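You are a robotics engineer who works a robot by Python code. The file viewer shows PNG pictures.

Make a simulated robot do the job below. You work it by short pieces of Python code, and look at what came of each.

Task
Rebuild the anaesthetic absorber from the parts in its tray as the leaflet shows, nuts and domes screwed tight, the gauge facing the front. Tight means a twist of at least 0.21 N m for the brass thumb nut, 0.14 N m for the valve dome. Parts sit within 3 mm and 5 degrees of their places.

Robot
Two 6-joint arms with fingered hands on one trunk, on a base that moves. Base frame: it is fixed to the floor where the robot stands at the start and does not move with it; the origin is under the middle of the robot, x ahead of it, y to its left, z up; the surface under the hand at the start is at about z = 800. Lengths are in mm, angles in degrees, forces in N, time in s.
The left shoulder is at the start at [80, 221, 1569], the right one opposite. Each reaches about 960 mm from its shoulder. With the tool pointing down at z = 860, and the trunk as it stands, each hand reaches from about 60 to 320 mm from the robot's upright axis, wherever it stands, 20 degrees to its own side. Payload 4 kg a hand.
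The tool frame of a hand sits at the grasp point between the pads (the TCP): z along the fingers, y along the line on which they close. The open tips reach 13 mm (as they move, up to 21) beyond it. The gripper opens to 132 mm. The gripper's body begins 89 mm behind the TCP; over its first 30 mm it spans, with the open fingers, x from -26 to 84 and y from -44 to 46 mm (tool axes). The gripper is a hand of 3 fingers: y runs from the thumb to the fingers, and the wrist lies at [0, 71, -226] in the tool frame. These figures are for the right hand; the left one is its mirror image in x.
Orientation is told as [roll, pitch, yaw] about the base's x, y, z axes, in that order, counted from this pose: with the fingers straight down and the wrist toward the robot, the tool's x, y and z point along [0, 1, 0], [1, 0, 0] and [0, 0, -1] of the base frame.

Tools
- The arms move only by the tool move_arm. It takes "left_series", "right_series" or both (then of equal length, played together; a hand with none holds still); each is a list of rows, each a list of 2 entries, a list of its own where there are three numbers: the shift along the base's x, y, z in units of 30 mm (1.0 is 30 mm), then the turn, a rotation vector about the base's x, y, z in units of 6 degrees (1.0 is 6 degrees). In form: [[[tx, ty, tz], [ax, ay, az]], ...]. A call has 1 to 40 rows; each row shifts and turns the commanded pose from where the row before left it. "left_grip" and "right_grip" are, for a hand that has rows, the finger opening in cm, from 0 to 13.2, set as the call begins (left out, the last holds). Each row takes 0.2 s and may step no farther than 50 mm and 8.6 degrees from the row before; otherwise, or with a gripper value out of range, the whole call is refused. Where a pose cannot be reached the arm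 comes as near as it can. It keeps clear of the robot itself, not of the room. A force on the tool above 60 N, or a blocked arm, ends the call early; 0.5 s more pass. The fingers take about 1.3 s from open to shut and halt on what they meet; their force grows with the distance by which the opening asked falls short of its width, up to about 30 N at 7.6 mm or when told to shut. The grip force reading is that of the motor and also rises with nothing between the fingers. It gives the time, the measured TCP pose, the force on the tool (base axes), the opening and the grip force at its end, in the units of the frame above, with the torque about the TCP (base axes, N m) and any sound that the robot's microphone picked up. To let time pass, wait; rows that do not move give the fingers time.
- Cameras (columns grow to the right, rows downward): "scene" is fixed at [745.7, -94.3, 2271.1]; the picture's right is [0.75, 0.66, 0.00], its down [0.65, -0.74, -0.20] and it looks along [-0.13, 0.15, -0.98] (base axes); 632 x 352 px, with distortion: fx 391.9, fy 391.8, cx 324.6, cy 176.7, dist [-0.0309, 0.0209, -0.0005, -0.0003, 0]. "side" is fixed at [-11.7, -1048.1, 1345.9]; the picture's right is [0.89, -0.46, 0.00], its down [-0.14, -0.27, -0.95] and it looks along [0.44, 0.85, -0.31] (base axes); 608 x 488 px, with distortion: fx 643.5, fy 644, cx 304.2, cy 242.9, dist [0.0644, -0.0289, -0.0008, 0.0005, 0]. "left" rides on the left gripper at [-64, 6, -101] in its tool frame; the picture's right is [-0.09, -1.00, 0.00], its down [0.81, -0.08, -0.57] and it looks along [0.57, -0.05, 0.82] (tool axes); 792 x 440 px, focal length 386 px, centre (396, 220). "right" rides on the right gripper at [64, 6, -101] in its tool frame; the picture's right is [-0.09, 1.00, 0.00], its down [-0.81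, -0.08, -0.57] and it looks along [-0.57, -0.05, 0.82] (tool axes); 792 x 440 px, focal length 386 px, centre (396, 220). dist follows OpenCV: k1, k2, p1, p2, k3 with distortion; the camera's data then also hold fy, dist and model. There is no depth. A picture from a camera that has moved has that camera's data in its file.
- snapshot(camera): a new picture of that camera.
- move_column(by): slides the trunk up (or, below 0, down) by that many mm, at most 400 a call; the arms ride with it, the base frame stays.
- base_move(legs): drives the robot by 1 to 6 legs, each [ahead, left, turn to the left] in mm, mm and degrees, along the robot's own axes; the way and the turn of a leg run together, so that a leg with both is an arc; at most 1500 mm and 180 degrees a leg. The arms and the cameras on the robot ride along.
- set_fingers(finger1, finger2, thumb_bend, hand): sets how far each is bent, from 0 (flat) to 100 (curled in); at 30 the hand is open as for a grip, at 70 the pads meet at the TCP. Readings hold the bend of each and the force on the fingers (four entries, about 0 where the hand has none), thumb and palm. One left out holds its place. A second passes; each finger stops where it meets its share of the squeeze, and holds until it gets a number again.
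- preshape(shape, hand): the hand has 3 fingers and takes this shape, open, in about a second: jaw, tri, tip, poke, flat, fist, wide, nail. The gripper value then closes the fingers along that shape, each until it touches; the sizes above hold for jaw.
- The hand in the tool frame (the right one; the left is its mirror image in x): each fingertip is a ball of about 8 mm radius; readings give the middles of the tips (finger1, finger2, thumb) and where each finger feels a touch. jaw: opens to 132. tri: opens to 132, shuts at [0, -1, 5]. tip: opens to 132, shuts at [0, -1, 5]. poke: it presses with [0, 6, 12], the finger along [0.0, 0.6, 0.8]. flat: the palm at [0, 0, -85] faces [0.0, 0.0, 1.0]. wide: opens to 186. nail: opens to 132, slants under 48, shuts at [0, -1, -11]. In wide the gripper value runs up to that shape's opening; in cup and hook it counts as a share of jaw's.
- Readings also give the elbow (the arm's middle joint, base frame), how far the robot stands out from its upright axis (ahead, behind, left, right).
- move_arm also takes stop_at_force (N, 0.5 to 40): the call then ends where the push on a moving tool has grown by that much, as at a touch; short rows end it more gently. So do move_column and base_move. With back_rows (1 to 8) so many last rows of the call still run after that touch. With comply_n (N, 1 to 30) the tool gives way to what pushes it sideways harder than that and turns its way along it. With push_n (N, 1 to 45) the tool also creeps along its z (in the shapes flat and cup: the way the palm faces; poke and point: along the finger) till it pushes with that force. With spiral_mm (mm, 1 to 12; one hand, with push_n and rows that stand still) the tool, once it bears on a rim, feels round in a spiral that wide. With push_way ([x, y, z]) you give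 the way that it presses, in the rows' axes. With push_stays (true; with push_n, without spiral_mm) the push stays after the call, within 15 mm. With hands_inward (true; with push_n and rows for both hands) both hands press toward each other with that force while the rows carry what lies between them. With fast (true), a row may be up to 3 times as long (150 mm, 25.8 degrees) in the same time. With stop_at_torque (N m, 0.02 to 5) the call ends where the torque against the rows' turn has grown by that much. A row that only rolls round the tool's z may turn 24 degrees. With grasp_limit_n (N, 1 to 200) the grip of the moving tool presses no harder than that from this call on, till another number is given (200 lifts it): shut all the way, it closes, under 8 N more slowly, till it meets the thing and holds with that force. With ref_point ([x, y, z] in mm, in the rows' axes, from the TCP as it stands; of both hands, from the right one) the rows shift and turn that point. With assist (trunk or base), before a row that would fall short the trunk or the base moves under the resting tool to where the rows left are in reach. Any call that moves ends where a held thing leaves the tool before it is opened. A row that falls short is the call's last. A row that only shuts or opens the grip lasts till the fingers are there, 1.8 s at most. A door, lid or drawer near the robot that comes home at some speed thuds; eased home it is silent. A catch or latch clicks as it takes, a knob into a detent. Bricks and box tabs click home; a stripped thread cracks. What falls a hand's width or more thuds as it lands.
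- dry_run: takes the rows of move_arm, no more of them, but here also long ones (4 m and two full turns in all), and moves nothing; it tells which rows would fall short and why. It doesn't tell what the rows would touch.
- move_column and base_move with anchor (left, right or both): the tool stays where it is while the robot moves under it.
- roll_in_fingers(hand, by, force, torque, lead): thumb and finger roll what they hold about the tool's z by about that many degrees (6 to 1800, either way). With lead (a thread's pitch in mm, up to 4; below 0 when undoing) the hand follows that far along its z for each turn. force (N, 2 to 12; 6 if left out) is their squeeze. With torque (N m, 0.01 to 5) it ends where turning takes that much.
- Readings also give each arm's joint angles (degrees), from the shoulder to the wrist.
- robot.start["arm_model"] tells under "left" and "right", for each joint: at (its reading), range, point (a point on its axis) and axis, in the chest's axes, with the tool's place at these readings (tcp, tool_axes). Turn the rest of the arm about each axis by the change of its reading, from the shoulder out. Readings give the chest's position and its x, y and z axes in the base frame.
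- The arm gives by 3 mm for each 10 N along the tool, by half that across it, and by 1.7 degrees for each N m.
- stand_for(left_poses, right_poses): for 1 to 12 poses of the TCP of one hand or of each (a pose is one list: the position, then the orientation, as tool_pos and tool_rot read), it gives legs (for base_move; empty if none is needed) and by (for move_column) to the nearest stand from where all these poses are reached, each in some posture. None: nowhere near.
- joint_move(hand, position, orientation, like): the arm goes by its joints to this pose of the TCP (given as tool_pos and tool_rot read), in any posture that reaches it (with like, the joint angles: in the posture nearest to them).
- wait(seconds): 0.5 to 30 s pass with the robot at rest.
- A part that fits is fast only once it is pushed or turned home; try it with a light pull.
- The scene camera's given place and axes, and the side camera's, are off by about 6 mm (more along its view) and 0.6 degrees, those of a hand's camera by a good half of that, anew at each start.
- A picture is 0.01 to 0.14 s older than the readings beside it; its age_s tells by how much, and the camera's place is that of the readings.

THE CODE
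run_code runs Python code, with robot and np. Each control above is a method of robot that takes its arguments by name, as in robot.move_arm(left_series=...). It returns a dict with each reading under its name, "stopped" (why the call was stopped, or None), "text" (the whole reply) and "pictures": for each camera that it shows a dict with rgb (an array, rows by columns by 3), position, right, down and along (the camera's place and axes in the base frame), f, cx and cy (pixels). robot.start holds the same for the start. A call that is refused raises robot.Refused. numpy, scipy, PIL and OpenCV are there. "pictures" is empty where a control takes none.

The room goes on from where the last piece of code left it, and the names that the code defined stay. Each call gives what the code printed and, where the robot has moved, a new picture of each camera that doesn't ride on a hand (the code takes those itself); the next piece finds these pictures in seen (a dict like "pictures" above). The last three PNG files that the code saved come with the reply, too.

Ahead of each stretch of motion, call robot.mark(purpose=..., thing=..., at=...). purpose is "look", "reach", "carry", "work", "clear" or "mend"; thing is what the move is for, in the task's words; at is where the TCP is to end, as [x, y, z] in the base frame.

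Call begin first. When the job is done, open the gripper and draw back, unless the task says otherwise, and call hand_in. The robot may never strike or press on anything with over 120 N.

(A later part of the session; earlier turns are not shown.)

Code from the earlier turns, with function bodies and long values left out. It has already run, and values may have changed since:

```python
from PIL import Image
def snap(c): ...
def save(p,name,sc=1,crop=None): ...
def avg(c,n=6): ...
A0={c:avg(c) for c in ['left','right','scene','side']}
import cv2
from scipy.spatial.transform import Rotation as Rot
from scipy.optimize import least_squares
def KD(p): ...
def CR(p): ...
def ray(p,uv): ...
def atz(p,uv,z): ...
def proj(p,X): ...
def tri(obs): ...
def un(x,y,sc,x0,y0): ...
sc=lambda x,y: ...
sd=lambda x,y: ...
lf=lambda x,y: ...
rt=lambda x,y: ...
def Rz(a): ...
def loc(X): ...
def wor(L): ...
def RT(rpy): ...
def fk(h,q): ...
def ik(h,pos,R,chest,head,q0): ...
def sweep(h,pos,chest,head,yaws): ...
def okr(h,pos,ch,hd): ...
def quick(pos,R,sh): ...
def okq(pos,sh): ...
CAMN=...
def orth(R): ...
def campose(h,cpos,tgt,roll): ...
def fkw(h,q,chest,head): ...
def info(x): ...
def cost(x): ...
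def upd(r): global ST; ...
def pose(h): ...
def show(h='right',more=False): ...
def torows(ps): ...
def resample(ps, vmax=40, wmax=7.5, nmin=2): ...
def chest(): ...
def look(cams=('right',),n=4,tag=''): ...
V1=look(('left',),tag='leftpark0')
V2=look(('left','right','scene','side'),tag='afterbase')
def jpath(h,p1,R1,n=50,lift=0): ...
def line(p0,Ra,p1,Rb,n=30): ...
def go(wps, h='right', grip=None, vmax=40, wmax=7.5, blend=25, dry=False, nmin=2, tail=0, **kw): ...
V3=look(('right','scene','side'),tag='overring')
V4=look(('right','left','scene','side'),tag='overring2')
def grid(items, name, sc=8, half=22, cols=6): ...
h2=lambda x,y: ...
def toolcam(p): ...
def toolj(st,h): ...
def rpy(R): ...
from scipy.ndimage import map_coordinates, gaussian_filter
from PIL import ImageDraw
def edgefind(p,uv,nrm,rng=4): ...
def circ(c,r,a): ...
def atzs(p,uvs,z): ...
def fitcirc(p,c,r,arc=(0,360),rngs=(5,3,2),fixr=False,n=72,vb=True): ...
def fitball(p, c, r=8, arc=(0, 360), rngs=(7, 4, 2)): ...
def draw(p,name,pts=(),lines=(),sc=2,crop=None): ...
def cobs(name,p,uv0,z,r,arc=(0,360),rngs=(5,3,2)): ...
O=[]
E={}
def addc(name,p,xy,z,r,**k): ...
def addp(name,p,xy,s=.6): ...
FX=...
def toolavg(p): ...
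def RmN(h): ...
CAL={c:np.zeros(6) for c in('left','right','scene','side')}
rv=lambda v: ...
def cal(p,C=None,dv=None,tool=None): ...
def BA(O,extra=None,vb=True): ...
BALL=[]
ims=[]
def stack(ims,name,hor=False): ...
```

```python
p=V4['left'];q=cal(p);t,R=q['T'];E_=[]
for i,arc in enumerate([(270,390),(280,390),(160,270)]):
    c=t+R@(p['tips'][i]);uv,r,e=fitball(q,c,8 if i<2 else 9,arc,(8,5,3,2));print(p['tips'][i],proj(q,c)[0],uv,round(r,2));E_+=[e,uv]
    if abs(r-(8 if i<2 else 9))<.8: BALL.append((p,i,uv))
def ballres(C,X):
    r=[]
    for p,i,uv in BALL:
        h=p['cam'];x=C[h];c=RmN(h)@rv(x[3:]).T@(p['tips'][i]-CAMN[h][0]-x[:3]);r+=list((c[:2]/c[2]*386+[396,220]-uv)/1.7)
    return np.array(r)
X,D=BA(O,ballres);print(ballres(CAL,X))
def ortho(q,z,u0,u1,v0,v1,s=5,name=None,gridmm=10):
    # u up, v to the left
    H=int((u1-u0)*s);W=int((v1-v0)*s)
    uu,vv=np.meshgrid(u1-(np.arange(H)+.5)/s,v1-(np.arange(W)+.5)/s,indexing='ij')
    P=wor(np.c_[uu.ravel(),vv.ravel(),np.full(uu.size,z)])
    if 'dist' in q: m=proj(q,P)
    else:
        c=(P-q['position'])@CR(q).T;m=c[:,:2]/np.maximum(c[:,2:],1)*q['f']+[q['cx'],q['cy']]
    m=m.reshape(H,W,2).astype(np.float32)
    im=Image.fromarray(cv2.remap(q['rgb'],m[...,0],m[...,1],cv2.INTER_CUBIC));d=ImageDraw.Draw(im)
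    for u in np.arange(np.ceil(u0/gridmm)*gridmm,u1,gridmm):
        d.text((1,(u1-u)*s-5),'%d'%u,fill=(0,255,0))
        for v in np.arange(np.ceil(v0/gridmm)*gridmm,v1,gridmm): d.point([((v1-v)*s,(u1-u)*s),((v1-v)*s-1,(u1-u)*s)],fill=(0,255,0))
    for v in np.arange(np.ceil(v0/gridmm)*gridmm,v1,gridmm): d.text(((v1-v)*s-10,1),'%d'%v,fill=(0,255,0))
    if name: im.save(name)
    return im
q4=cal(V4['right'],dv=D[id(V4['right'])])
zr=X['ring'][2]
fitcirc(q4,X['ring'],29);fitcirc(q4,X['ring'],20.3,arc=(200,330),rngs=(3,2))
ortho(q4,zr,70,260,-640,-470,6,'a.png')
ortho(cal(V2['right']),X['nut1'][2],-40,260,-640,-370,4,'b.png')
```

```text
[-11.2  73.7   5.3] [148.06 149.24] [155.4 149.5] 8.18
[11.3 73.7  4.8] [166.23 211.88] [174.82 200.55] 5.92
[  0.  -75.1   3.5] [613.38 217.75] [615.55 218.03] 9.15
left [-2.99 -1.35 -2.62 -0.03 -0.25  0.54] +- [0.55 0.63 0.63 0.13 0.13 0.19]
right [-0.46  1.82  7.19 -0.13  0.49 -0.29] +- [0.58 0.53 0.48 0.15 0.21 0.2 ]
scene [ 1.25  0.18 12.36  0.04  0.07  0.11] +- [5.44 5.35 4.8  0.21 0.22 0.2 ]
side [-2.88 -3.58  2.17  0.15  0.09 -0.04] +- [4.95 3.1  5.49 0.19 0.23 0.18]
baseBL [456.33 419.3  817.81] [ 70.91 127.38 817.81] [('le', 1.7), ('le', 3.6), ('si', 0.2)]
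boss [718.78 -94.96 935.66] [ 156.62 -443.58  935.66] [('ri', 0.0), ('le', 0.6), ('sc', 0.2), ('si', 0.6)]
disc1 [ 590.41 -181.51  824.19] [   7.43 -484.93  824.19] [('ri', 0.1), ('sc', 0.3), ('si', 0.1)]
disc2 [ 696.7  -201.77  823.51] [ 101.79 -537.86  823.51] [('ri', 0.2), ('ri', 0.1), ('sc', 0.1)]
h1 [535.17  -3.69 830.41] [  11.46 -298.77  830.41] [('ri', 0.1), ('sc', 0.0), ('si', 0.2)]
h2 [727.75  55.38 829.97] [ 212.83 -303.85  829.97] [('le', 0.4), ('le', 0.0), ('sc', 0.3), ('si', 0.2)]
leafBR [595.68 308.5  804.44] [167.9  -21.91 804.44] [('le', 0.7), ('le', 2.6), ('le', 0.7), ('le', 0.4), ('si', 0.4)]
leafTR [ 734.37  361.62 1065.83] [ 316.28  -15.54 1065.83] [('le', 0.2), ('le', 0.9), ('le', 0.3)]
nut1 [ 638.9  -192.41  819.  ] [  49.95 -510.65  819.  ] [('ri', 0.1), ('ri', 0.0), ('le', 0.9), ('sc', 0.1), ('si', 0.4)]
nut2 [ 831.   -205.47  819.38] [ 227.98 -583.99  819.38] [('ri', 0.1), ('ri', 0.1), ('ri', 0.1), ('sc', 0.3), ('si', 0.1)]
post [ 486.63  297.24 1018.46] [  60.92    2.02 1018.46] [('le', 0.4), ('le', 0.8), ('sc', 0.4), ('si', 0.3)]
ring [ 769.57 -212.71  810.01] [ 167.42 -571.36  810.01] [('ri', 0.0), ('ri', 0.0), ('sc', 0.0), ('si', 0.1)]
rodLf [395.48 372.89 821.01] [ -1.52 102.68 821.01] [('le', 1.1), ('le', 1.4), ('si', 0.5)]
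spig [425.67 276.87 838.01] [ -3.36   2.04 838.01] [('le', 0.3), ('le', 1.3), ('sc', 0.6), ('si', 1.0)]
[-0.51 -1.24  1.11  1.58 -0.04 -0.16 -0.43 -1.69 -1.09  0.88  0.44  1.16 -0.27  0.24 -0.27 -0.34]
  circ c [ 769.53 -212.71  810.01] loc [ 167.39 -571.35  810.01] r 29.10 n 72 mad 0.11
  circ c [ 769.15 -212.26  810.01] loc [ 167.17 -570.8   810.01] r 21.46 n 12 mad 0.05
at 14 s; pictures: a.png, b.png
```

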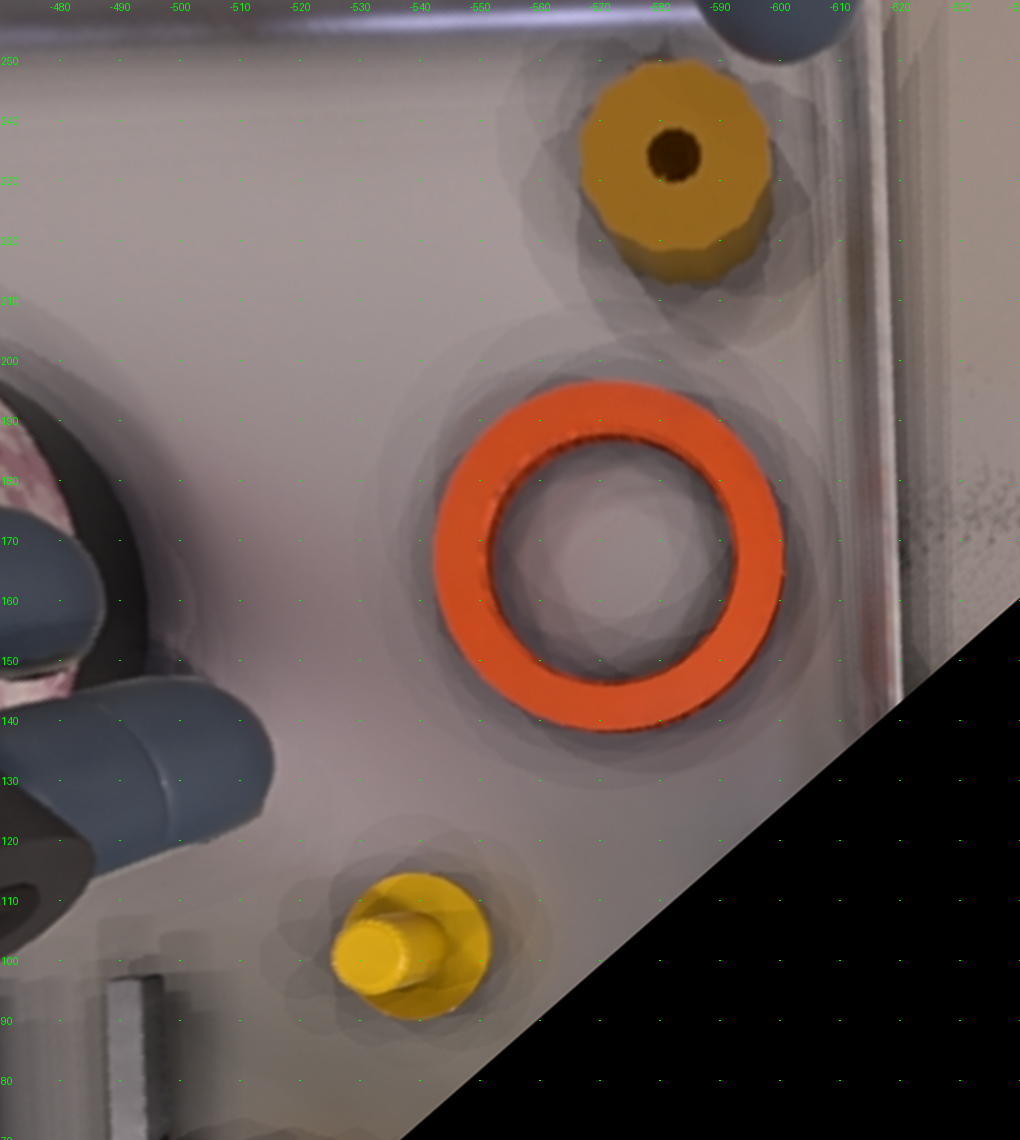

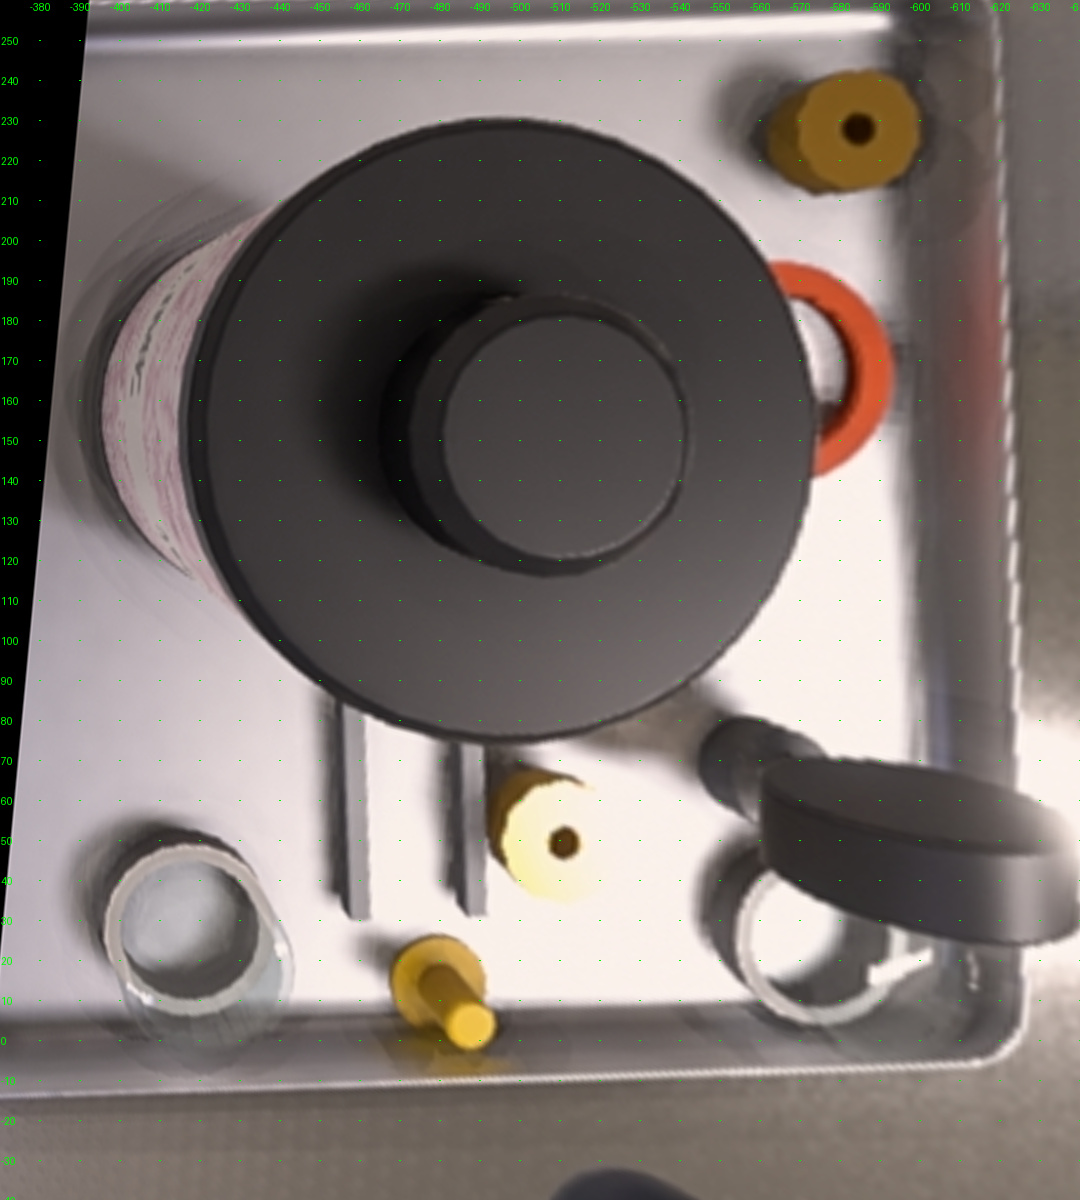

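```python
def est(p): # filtered pose from a hand picture
    return cal(p)['T']
RING=np.array([769.5,-212.7,810])
t,R=q4['T'];off=pose('right')[0]-t;print('reading minus estimate',off)
robot.mark(purpose='reach',thing='seal ring',at=[769.5,-212.7,818])
go([(np.r_[RING[:2],832]+off,RT([0,0,161]))],grip=6.3,vmax=20)
V=look(('right',),tag='ringnear');q=cal(V['right']);t,R=q['T'];print(t,rpy(R))
c,r,e=fitcirc(q,RING,29,arc=[(-10,130),(200,300)]);print('ring in tool',R.T@(c-t))
draw(q,'r.png',[e])
```

```text
reading minus estimate [ 1.28  0.26 -0.89]
t 15.7 right pos [ 770.9 -213.4  830. ] loc [ 168.47 -572.44  830.  ] rot [0.3, -0.2, 161.0] F [0.9, -1.0, 0.3] T [-0.01, -0.01, 0.04] w 62.0 gf 0.0 stop None
   q [16.4, 22.9, 0.0, 68.0, -16.4, -54.1, -154.0] chest [37.8, -21.3, 1420.6] tips [[12.2, 38.6, 4.5], [-12.5, 38.7, 5.5], [-0.2, -39.8, 3.0]] ff [0.0, 0.0, 0.0, 0.0, 0.0, 0.1] bend [51.0, 51.0, 51.0]
   | right joints allow a turn about the tool's z of: [90.0, -10.0]
[ 770.18 -213.19  831.05] [  0.19  -0.14 161.03]
  circ c [ 769.44 -211.95  810.  ] loc [ 167.55 -570.6   810.  ] r 28.84 n 48 mad 0.07
ring in tool [-1.01  1.05 21.05]
at 16 s; pictures: scene, side, r.png
```

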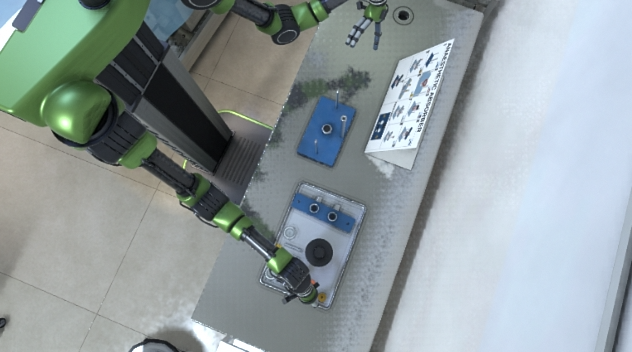

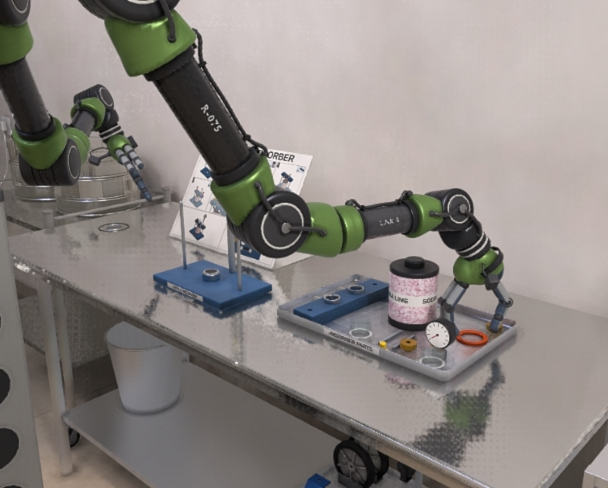

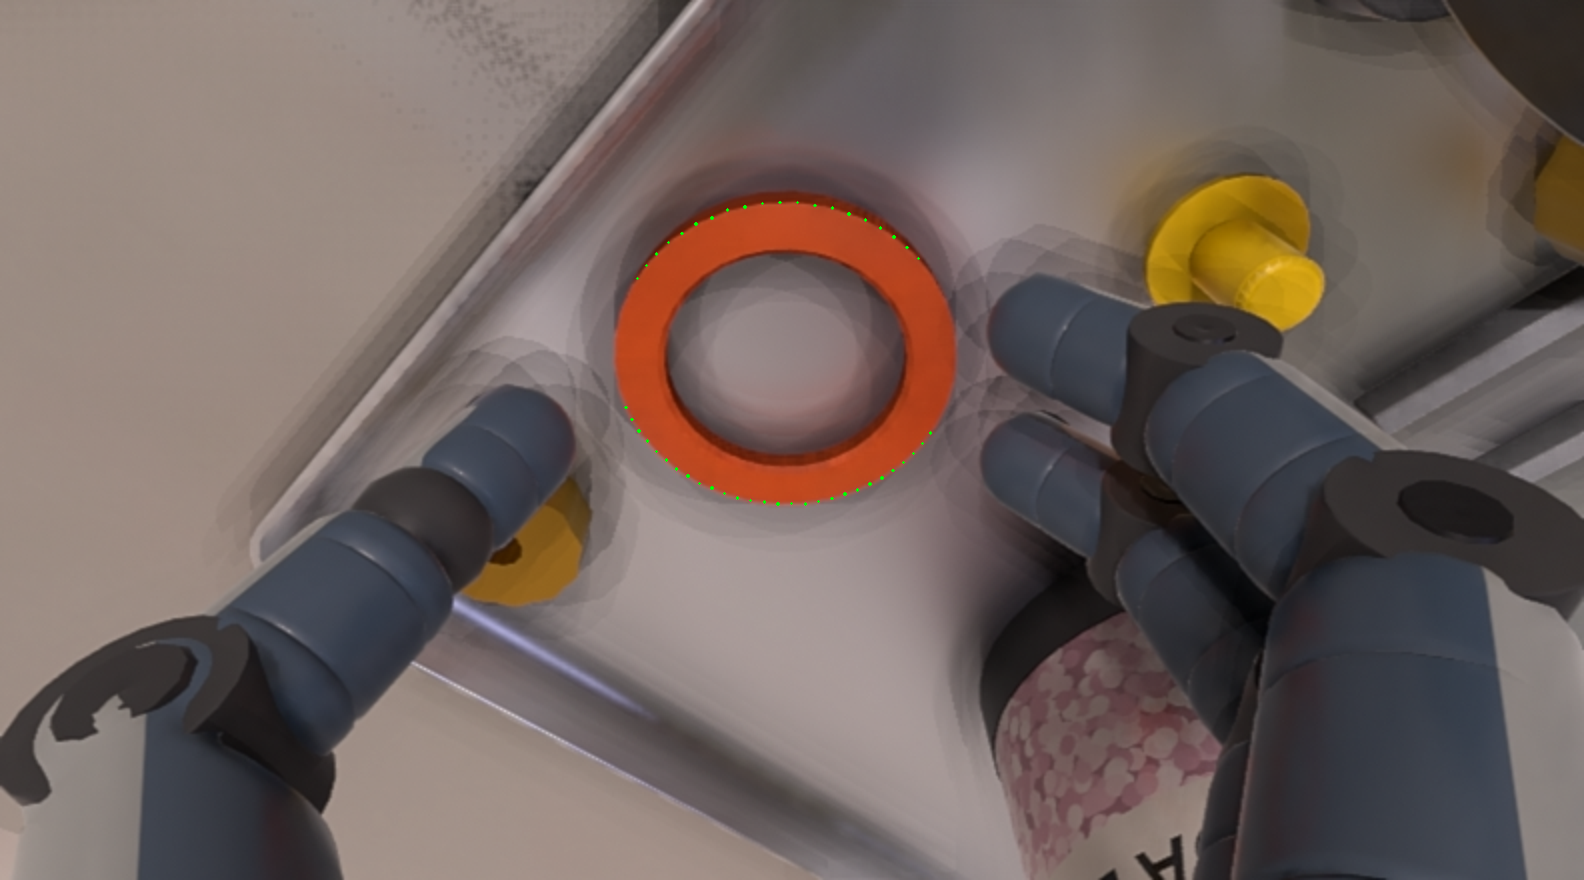

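```python
Z=[0,0,0]
def mv(d,n,h='right',rot=Z,tail=0,grip=None,**kw):
    rows=[[(np.array(d,float)/n/30).tolist(),(np.array(rot,float)/n/6).tolist()]]*n+[[Z,Z]]*tail
    a={h+'_series':rows}
    if grip is not None: a[h+'_grip']=grip
    r=upd(robot.move_arm(**a,**kw));show(h);return r
mv([-0.3,0.9,-15],7,stop_at_force=2.5)
Vb=look(('right',),tag='ringdown');q=cal(Vb['right']);t,R=q['T'];print(t,rpy(R))
c,r,e=fitcirc(q,RING,29,arc=[(20,110),(210,290)]);print('ring in tool',R.T@(c-t))
draw(q,'r.png',[e])
```

```text
t 17.9 right pos [ 768.9 -211.9  817.8] loc [ 167.05 -570.38  817.8 ] rot [0.2, -0.2, 161.0] F [-0.2, 0.5, -0.9] T [0.0, 0.0, 0.01] w 62.2 gf 0.0 stop stopped in row 7 (right hand): the force on the tool changed by as much as was asked; the commanded pose now lies on the row's line, as far along as the tool got
   q [16.2, 22.9, 0.0, 65.9, -17.0, -52.1, -152.9] chest [38.0, -21.3, 1420.6] tips [[12.2, 38.6, 4.5], [-12.5, 38.7, 5.5], [-0.2, -39.8, 3.0]] ff [0.0, 0.1, 0.0, 0.0, 0.0, 0.0] bend [51.0, 51.0, 51.0]
   | right joints allow a turn about the tool's z of: [90.0, -10.0]
   | stopped in row 7 (right hand): the force on the tool changed by as much as was asked; the commanded pose now lies on the row's line, as far along as the tool got
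[ 768.77 -211.57  818.17] [  0.16  -0.16 161.05]
  circ c [ 769.16 -212.14  810.  ] loc [ 167.22 -570.69  810.  ] r 29.01 n 34 mad 0.07
ring in tool [ 0.39 -0.58  8.17]
at 18 s; pictures: scene, side, r.png
```

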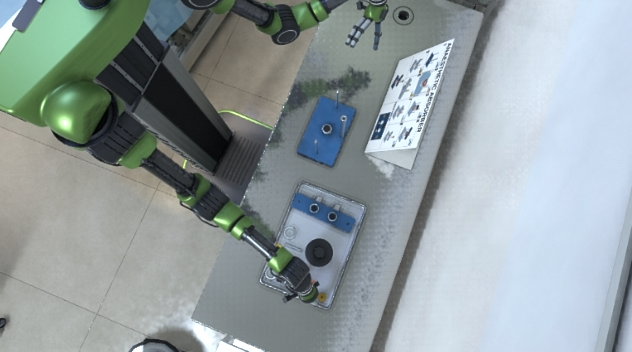

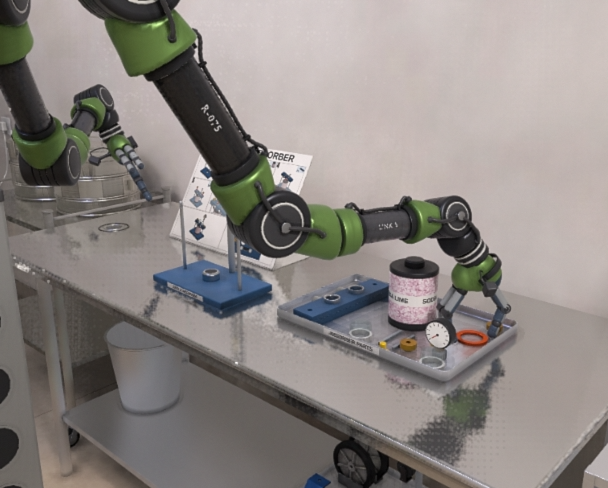

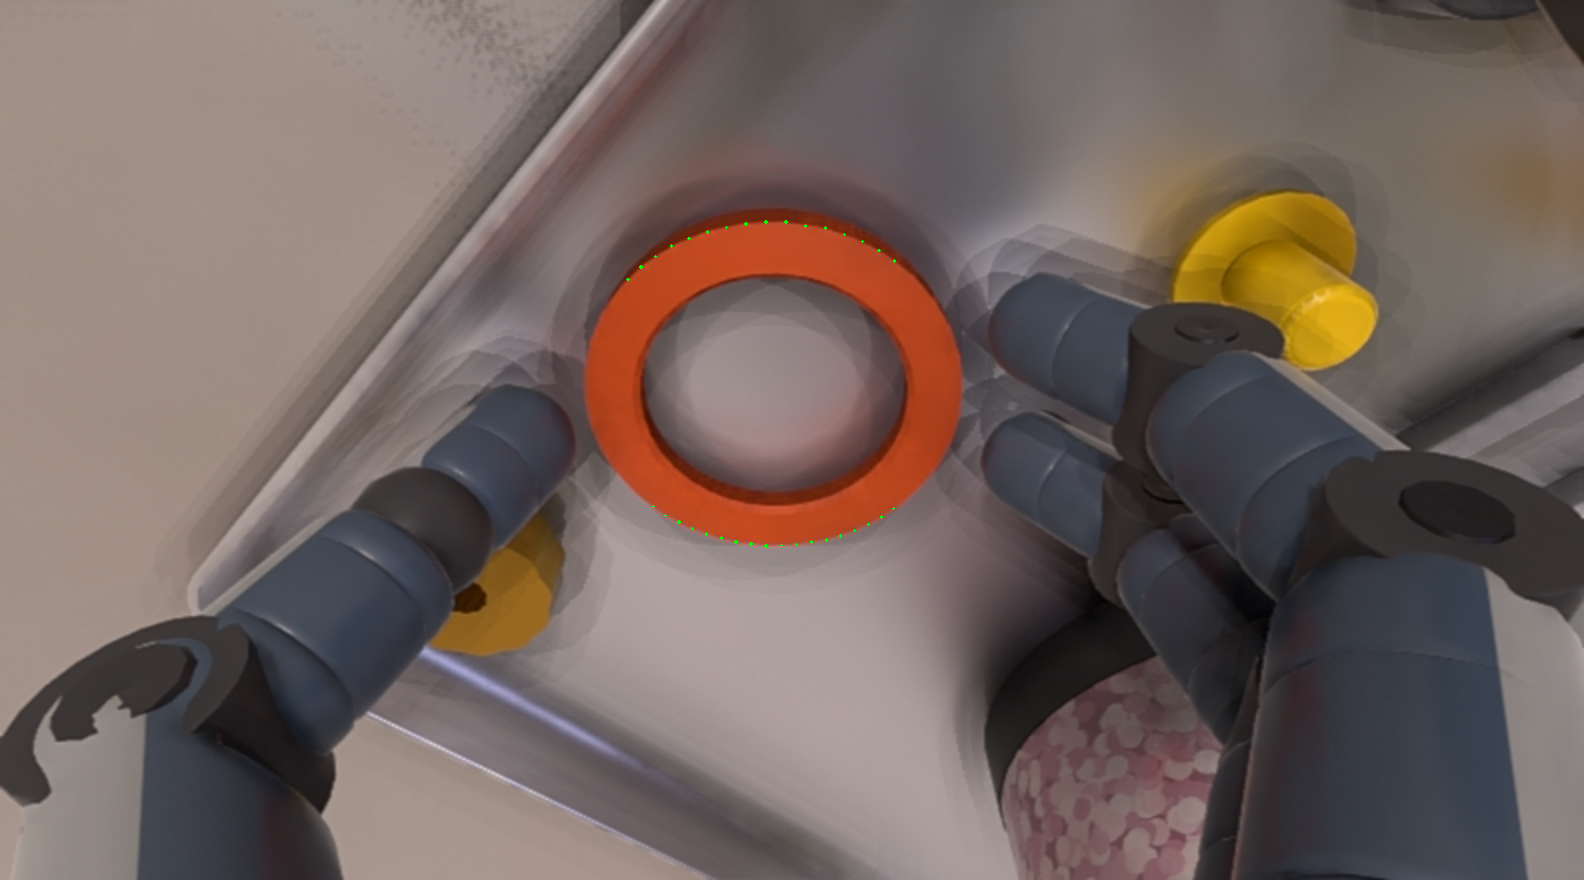

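```python
mv(Z,3,grip=4.0,grasp_limit_n=8,push_n=2)
robot.mark(purpose='carry',thing='seal ring',at=[427,277,829])
mv([0,0,24],3)
Vb=look(('right',),tag='ringheld');q=cal(Vb['right']);t,R=q['T'];print(t,rpy(R))
c,r,e=fitcirc(q,t+R@[0,1,8.5],29,arc=[(20,110),(210,290)]);print('ring in tool',R.T@(c-t))
draw(q,'r.png',[e])
```

```text
t 19.7 right pos [ 769.  -211.8  818. ] loc [ 167.17 -570.32  818.  ] rot [0.2, -0.1, 161.0] F [0.3, -0.4, 2.0] T [-0.02, 0.03, -0.02] w 48.8 gf 5.2 stop None
   q [16.1, 23.0, 0.0, 65.7, -17.1, -52.0, -152.8] chest [36.2, -22.2, 1421.3] tips [[12.1, 33.2, 4.8], [-11.7, 33.3, 4.4], [-0.2, -32.0, 4.1]] ff [2.3, 2.0, 0.0, 0.1, 4.3, 0.0] bend [55.0, 55.0, 56.0]
   | right joints allow a turn about the tool's z of: [80.0, -10.0]
t 20.8 right pos [ 771.  -210.9  829.2] loc [ 169.36 -570.1   829.2 ] rot [0.2, -0.1, 161.0] F [-0.3, 0.7, -0.1] T [0.05, 0.01, -0.03] w 38.7 gf 0.2 stop stopped in row 3 (right hand): the held thing left the tool; the commanded pose is now the measured one
   q [16.1, 22.9, 0.0, 67.8, -16.7, -53.8, -153.5] chest [36.6, -22.2, 1421.3] tips [[12.3, 27.1, 5.0], [-12.0, 28.3, 4.1], [0.6, -28.0, 4.2]] ff [0.0, 0.0, 0.0, 0.1, 0.0, 0.0] bend [58.0, 58.0, 58.0]
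   | right joints allow a turn about the tool's z of: [90.0, -10.0]
   | stopped in row 3 (right hand): the held thing left the tool; the commanded pose is now the measured one
[ 769.96 -211.14  829.7 ] [  0.14  -0.11 161.02]
  circ c [ 770.19 -209.34  821.2 ] loc [ 169.09 -568.36  821.2 ] r 27.76 n 22 mad 0.14
ring in tool [-1.8   0.35  8.49]
at 21 s; pictures: scene, side, r.png
```

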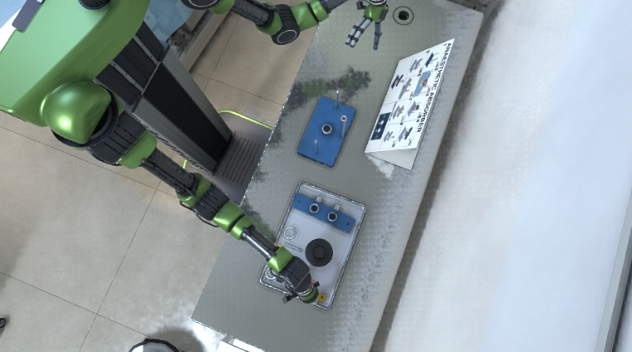

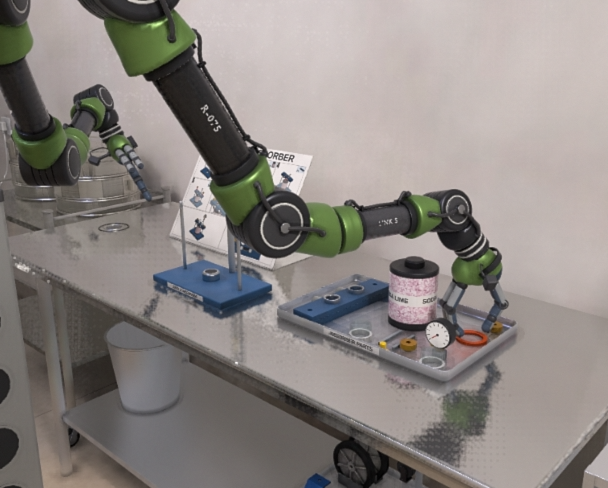

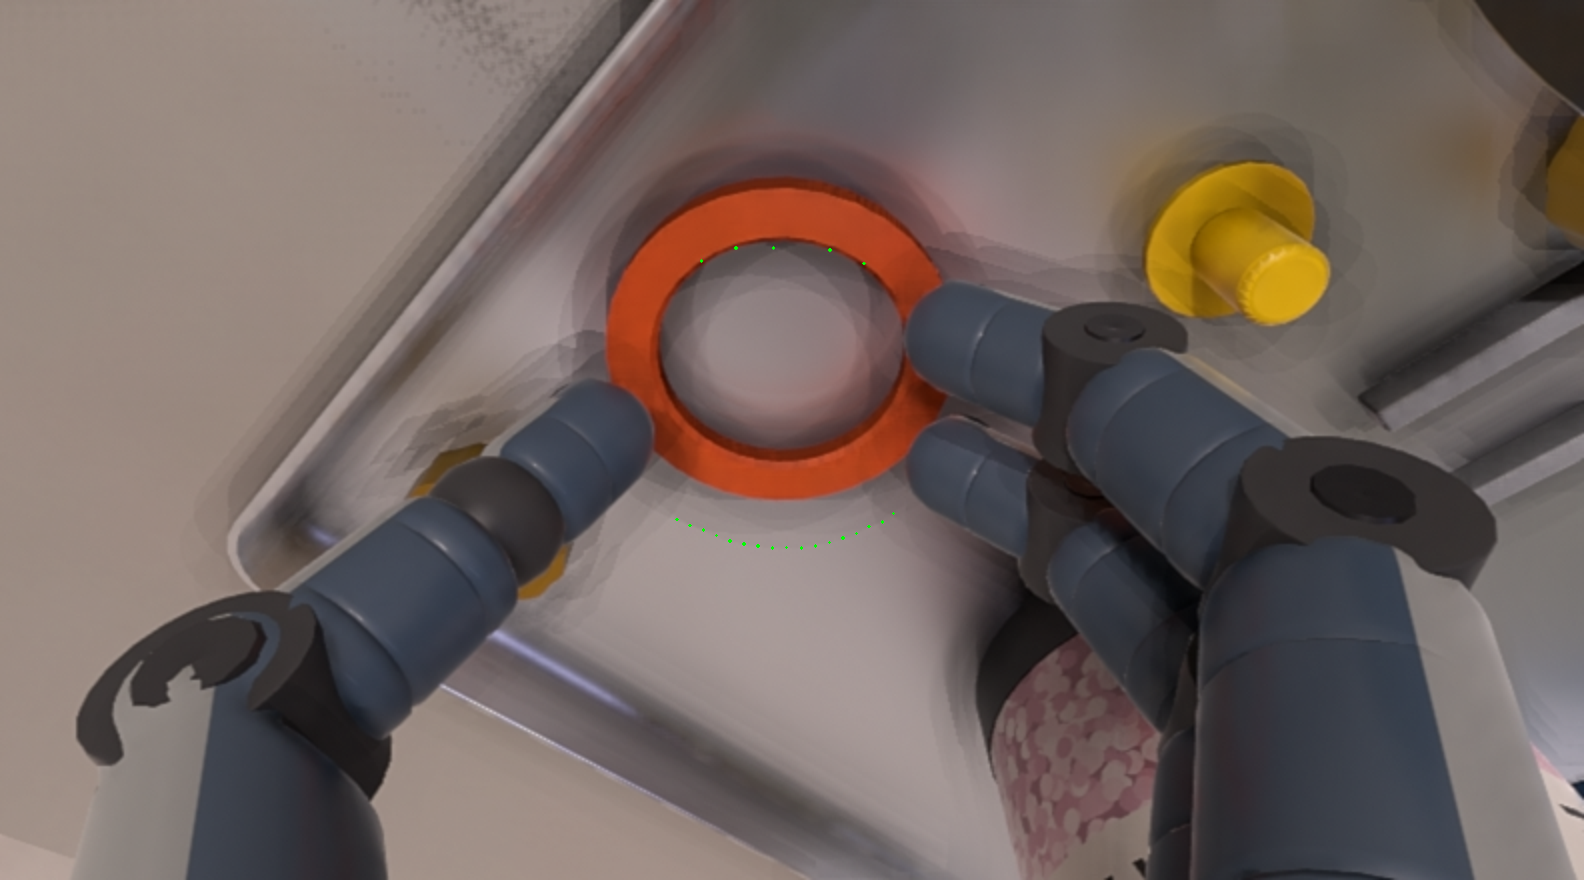

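```python
robot.mark(purpose='mend',thing='seal ring',at=[746,-204,818])
mv([-2,0,22],2)
upd(robot.preshape(shape='nail',hand='right'));show()
Vb=look(('right',),tag='nailopen');q=cal(Vb['right']);t,R=q['T'];print(t,rpy(R))
c,r,e=fitcirc(q,[769.2,-212.1,810],29,arc=[(20,110),(210,290)]);RING=c;print('ring in tool',R.T@(c-t))
draw(q,'r.png',[e])
```

```text
t 22.3 right pos [ 768.4 -210.3  851.4] loc [ 167.08 -568.7   851.4 ] rot [0.2, -0.1, 161.0] F [0.0, 0.5, -0.6] T [0.01, -0.03, 0.0] w 39.2 gf 0.1 stop None
   q [16.1, 22.4, 0.0, 72.3, -15.9, -57.7, -154.8] chest [36.4, -22.1, 1421.3] tips [[12.3, 27.1, 5.0], [-12.0, 28.3, 4.1], [-0.1, -28.5, 3.3]] ff [0.0, 0.1, 0.0, 0.0, 0.0, 0.0] bend [58.0, 58.0, 58.0]
   | right joints allow a turn about the tool's z of: [100.0, -10.0]
t 23.2 right pos [ 768.6 -210.4  851.4] loc [ 167.24 -568.86  851.4 ] rot [0.2, -0.1, 161.0] F [-0.5, -0.5, -0.1] T [0.01, -0.02, 0.02] w 129.2 gf 0.0 stop None
   q [16.1, 22.4, 0.0, 72.3, -15.9, -57.6, -154.8] chest [36.5, -22.2, 1421.3] tips [[11.0, 71.0, 6.5], [-11.6, 71.0, 5.7], [-0.4, -74.6, 3.8]] ff [0.0, 0.0, 0.0, 0.0, 0.1, 0.0] bend [32.0, 32.0, 31.0]
[ 768.13 -210.84  851.91] [  0.17  -0.1  161.04]
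  circ c [ 768.1  -211.65  810.  ] loc [ 166.37 -569.89  810.  ] r 29.10 n 34 mad 0.08
ring in tool [ 0.64 -0.31 41.91]
at 23 s; pictures: scene, side, r.png
```

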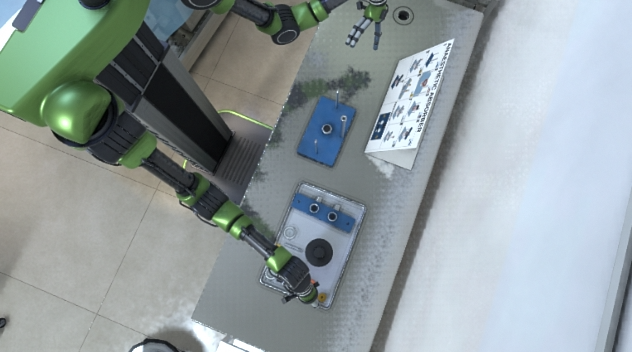

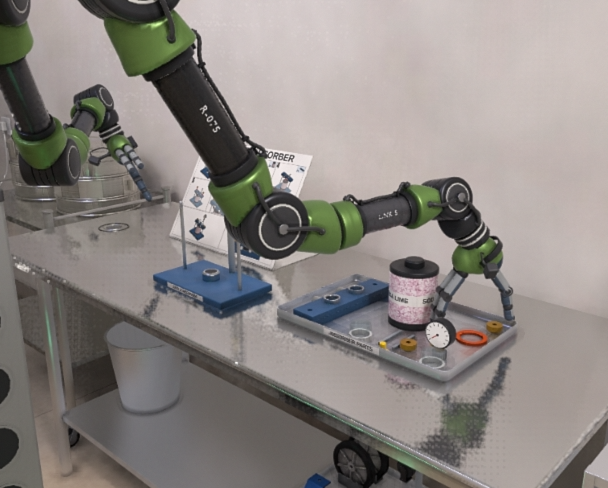

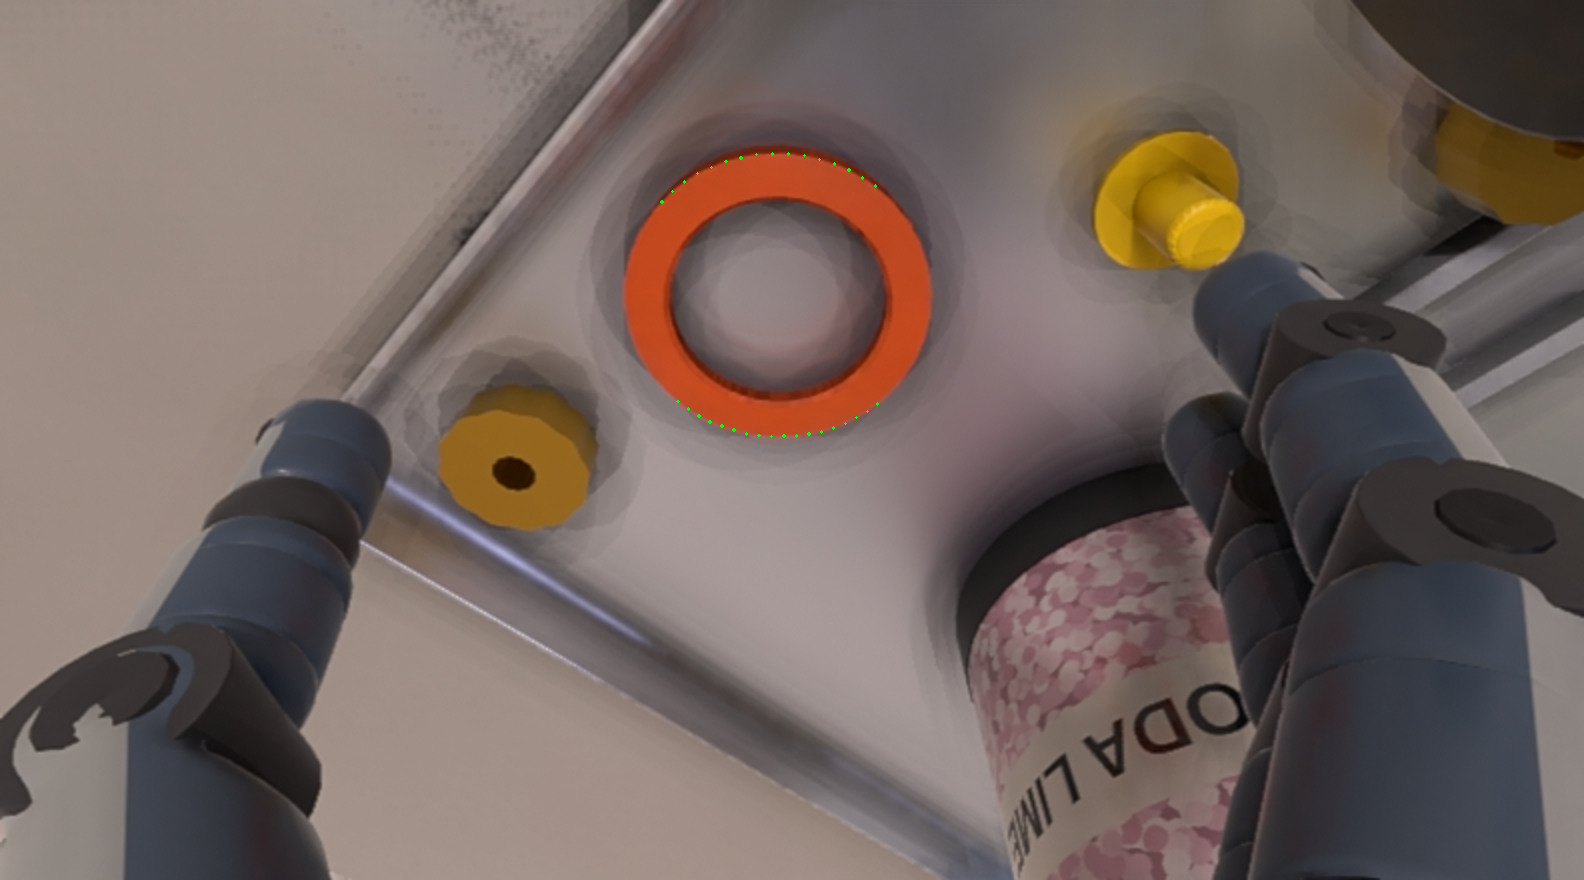

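```python
Rg=RT([0,0,161]);w=RING+Rg@[0,24.5,0]
go([(np.r_[w[:2],838],Rg)],grip=2.0,vmax=8,tail=2)
Vb=look(('right','side'),tag='nail2');q=cal(Vb['right']);t,R=q['T'];print(t,rpy(R),'ring in tool',R.T@(RING-t))
draw(q,'r.png',[proj(q,[t+R@x for x in q['tips']])]);save(Vb['side'],'s.png',8,(420,240,530,360))
```

```text
t 25.5 right pos [ 745.6 -204.5  838. ] loc [ 147.3  -555.97  838.  ] rot [0.2, -0.1, 161.0] F [0.1, 0.3, -0.1] T [0.01, -0.01, -0.01] w 22.9 gf 7.1 stop None
   q [15.3, 18.4, 0.0, 75.8, -16.5, -57.5, -153.9] chest [36.3, -22.1, 1421.3] tips [[12.1, 18.9, -10.9], [-11.8, 18.0, -11.0], [0.6, -19.7, -12.3]] ff [0.1, 0.0, 0.0, 0.0, 0.1, 0.1] bend [69.0, 69.0, 48.0]
   | right joints allow a turn about the tool's z of: [130.0, -10.0]
[ 745.08 -204.57  838.24] [  0.16  -0.06 161.07] ring in tool [ -0.85 -24.11  28.21]
at 25 s; pictures: scene, side, r.png, s.png
```

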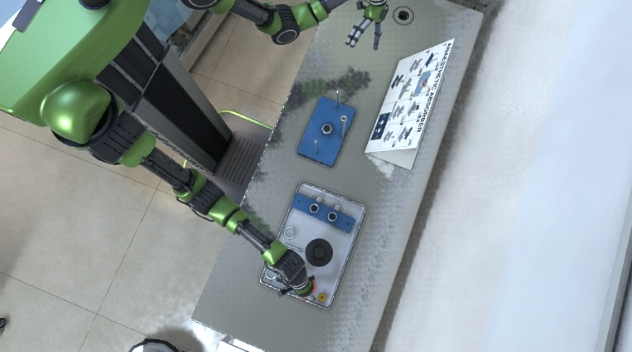

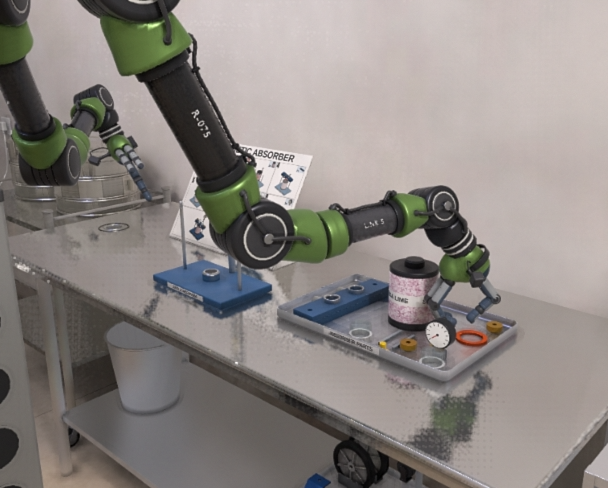

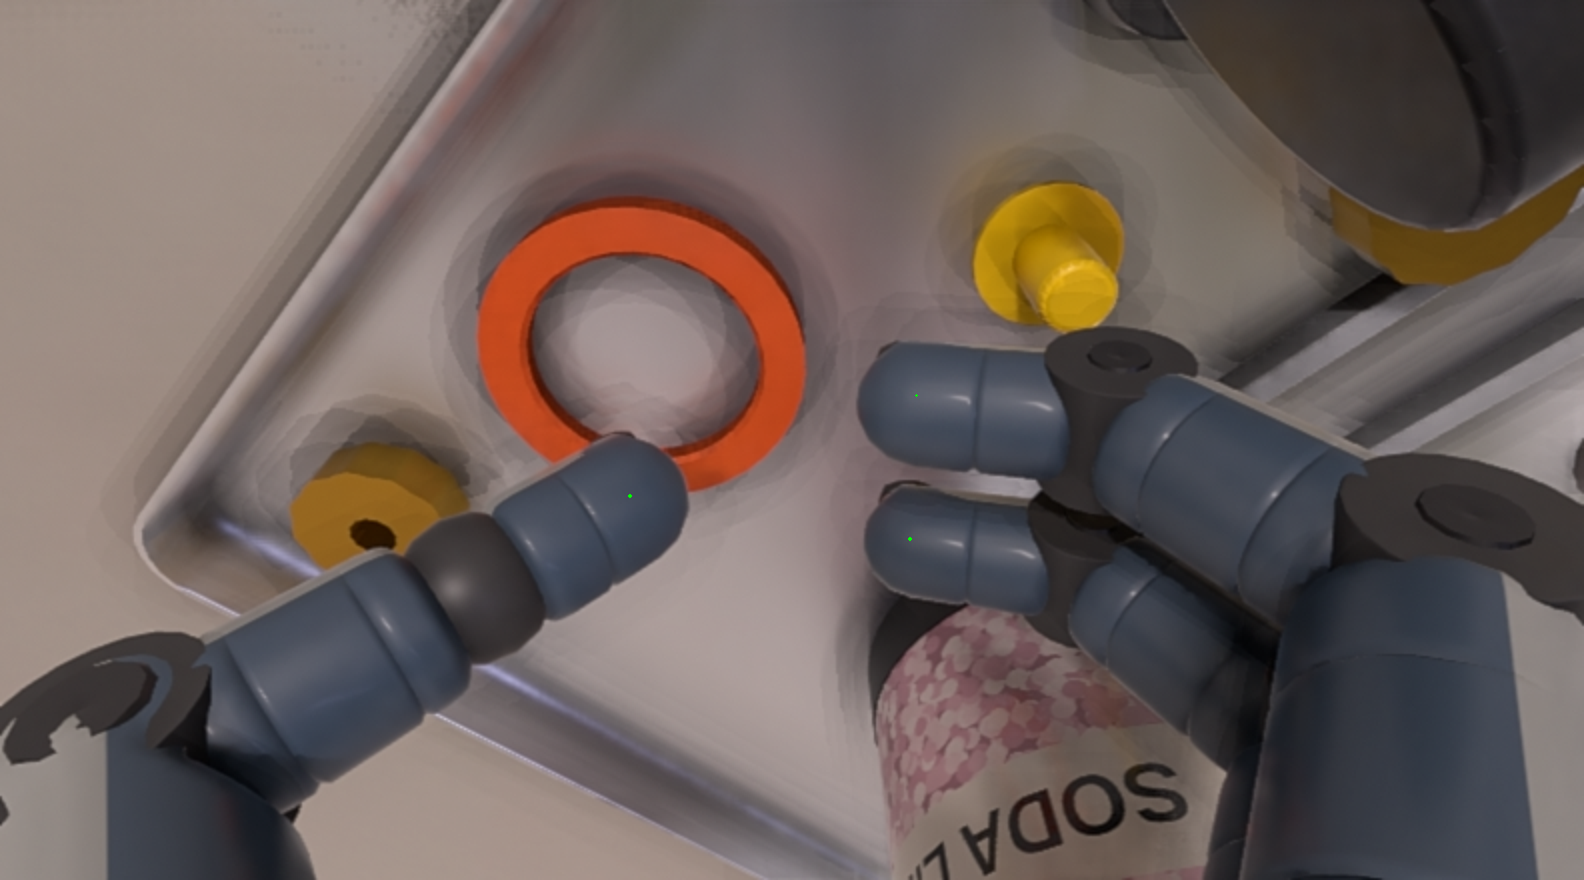

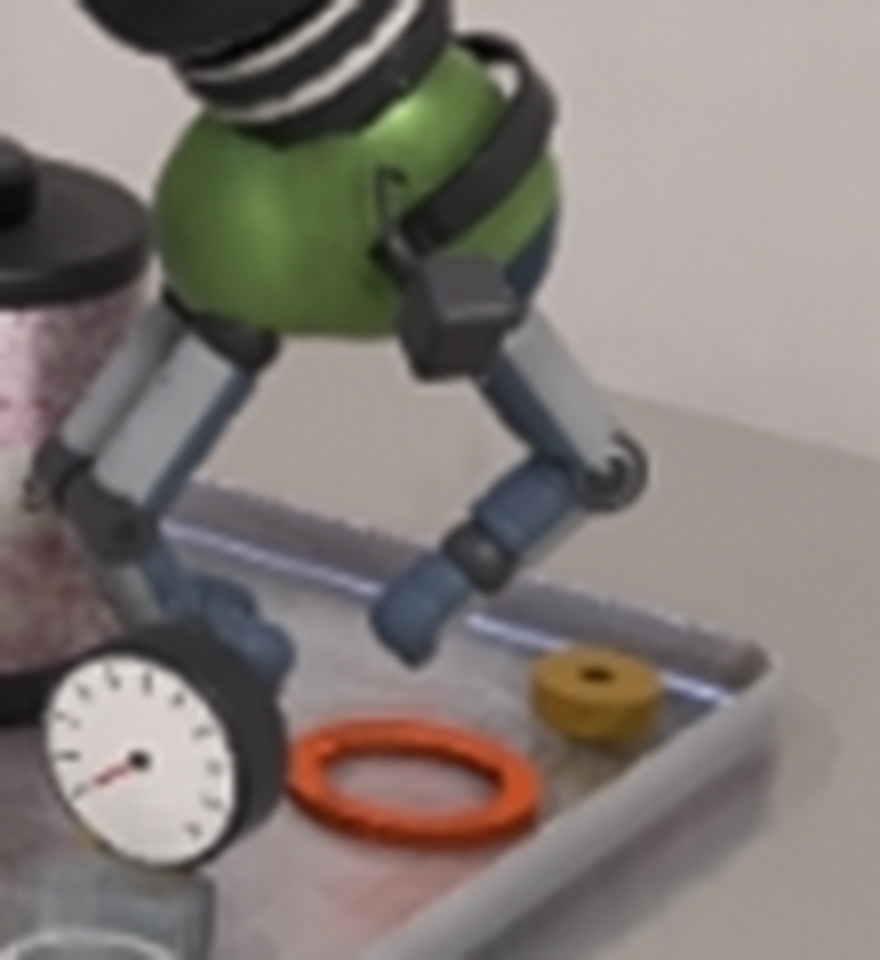

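```python
w=RING+Rg@[0,-0.5,0]
robot.mark(purpose='mend',thing='seal ring',at=[768,-212,804])
go([(np.r_[w[:2],826],Rg)],grip=4.8,vmax=10,tail=1)
Vb=look(('right','side'),tag='nail48');q=cal(Vb['right']);t,R=q['T'];print(t,rpy(R),'ring in tool',R.T@(RING-t))
draw(q,'r.png',[proj(q,[t+R@x for x in q['tips']])]);save(Vb['side'],'s.png',8,(420,240,530,360))
```

```text
t 27.1 right pos [ 768.7 -212.8  826.8] loc [ 166.57 -571.17  826.8 ] rot [-0.3, 0.2, 161.0] F [0.7, -0.4, 0.2] T [0.02, 0.0, -0.01] w 47.9 gf 0.1 stop None
   q [16.4, 22.3, 0.0, 68.1, -16.3, -53.2, -153.6] chest [36.5, -22.2, 1421.3] tips [[12.0, 32.1, -10.8], [-11.6, 32.2, -11.6], [0.1, -33.1, -11.7]] ff [0.1, 0.0, 0.0, 0.1, 0.0, 0.0] bend [59.0, 59.0, 48.0]
   | right joints allow a turn about the tool's z of: [90.0, -10.0]
[ 768.97 -212.57  827.01] [ -0.29   0.17 161.04] ring in tool [-0.5   1.17 17.01]
at 27 s; pictures: scene, side, r.png, s.png
```

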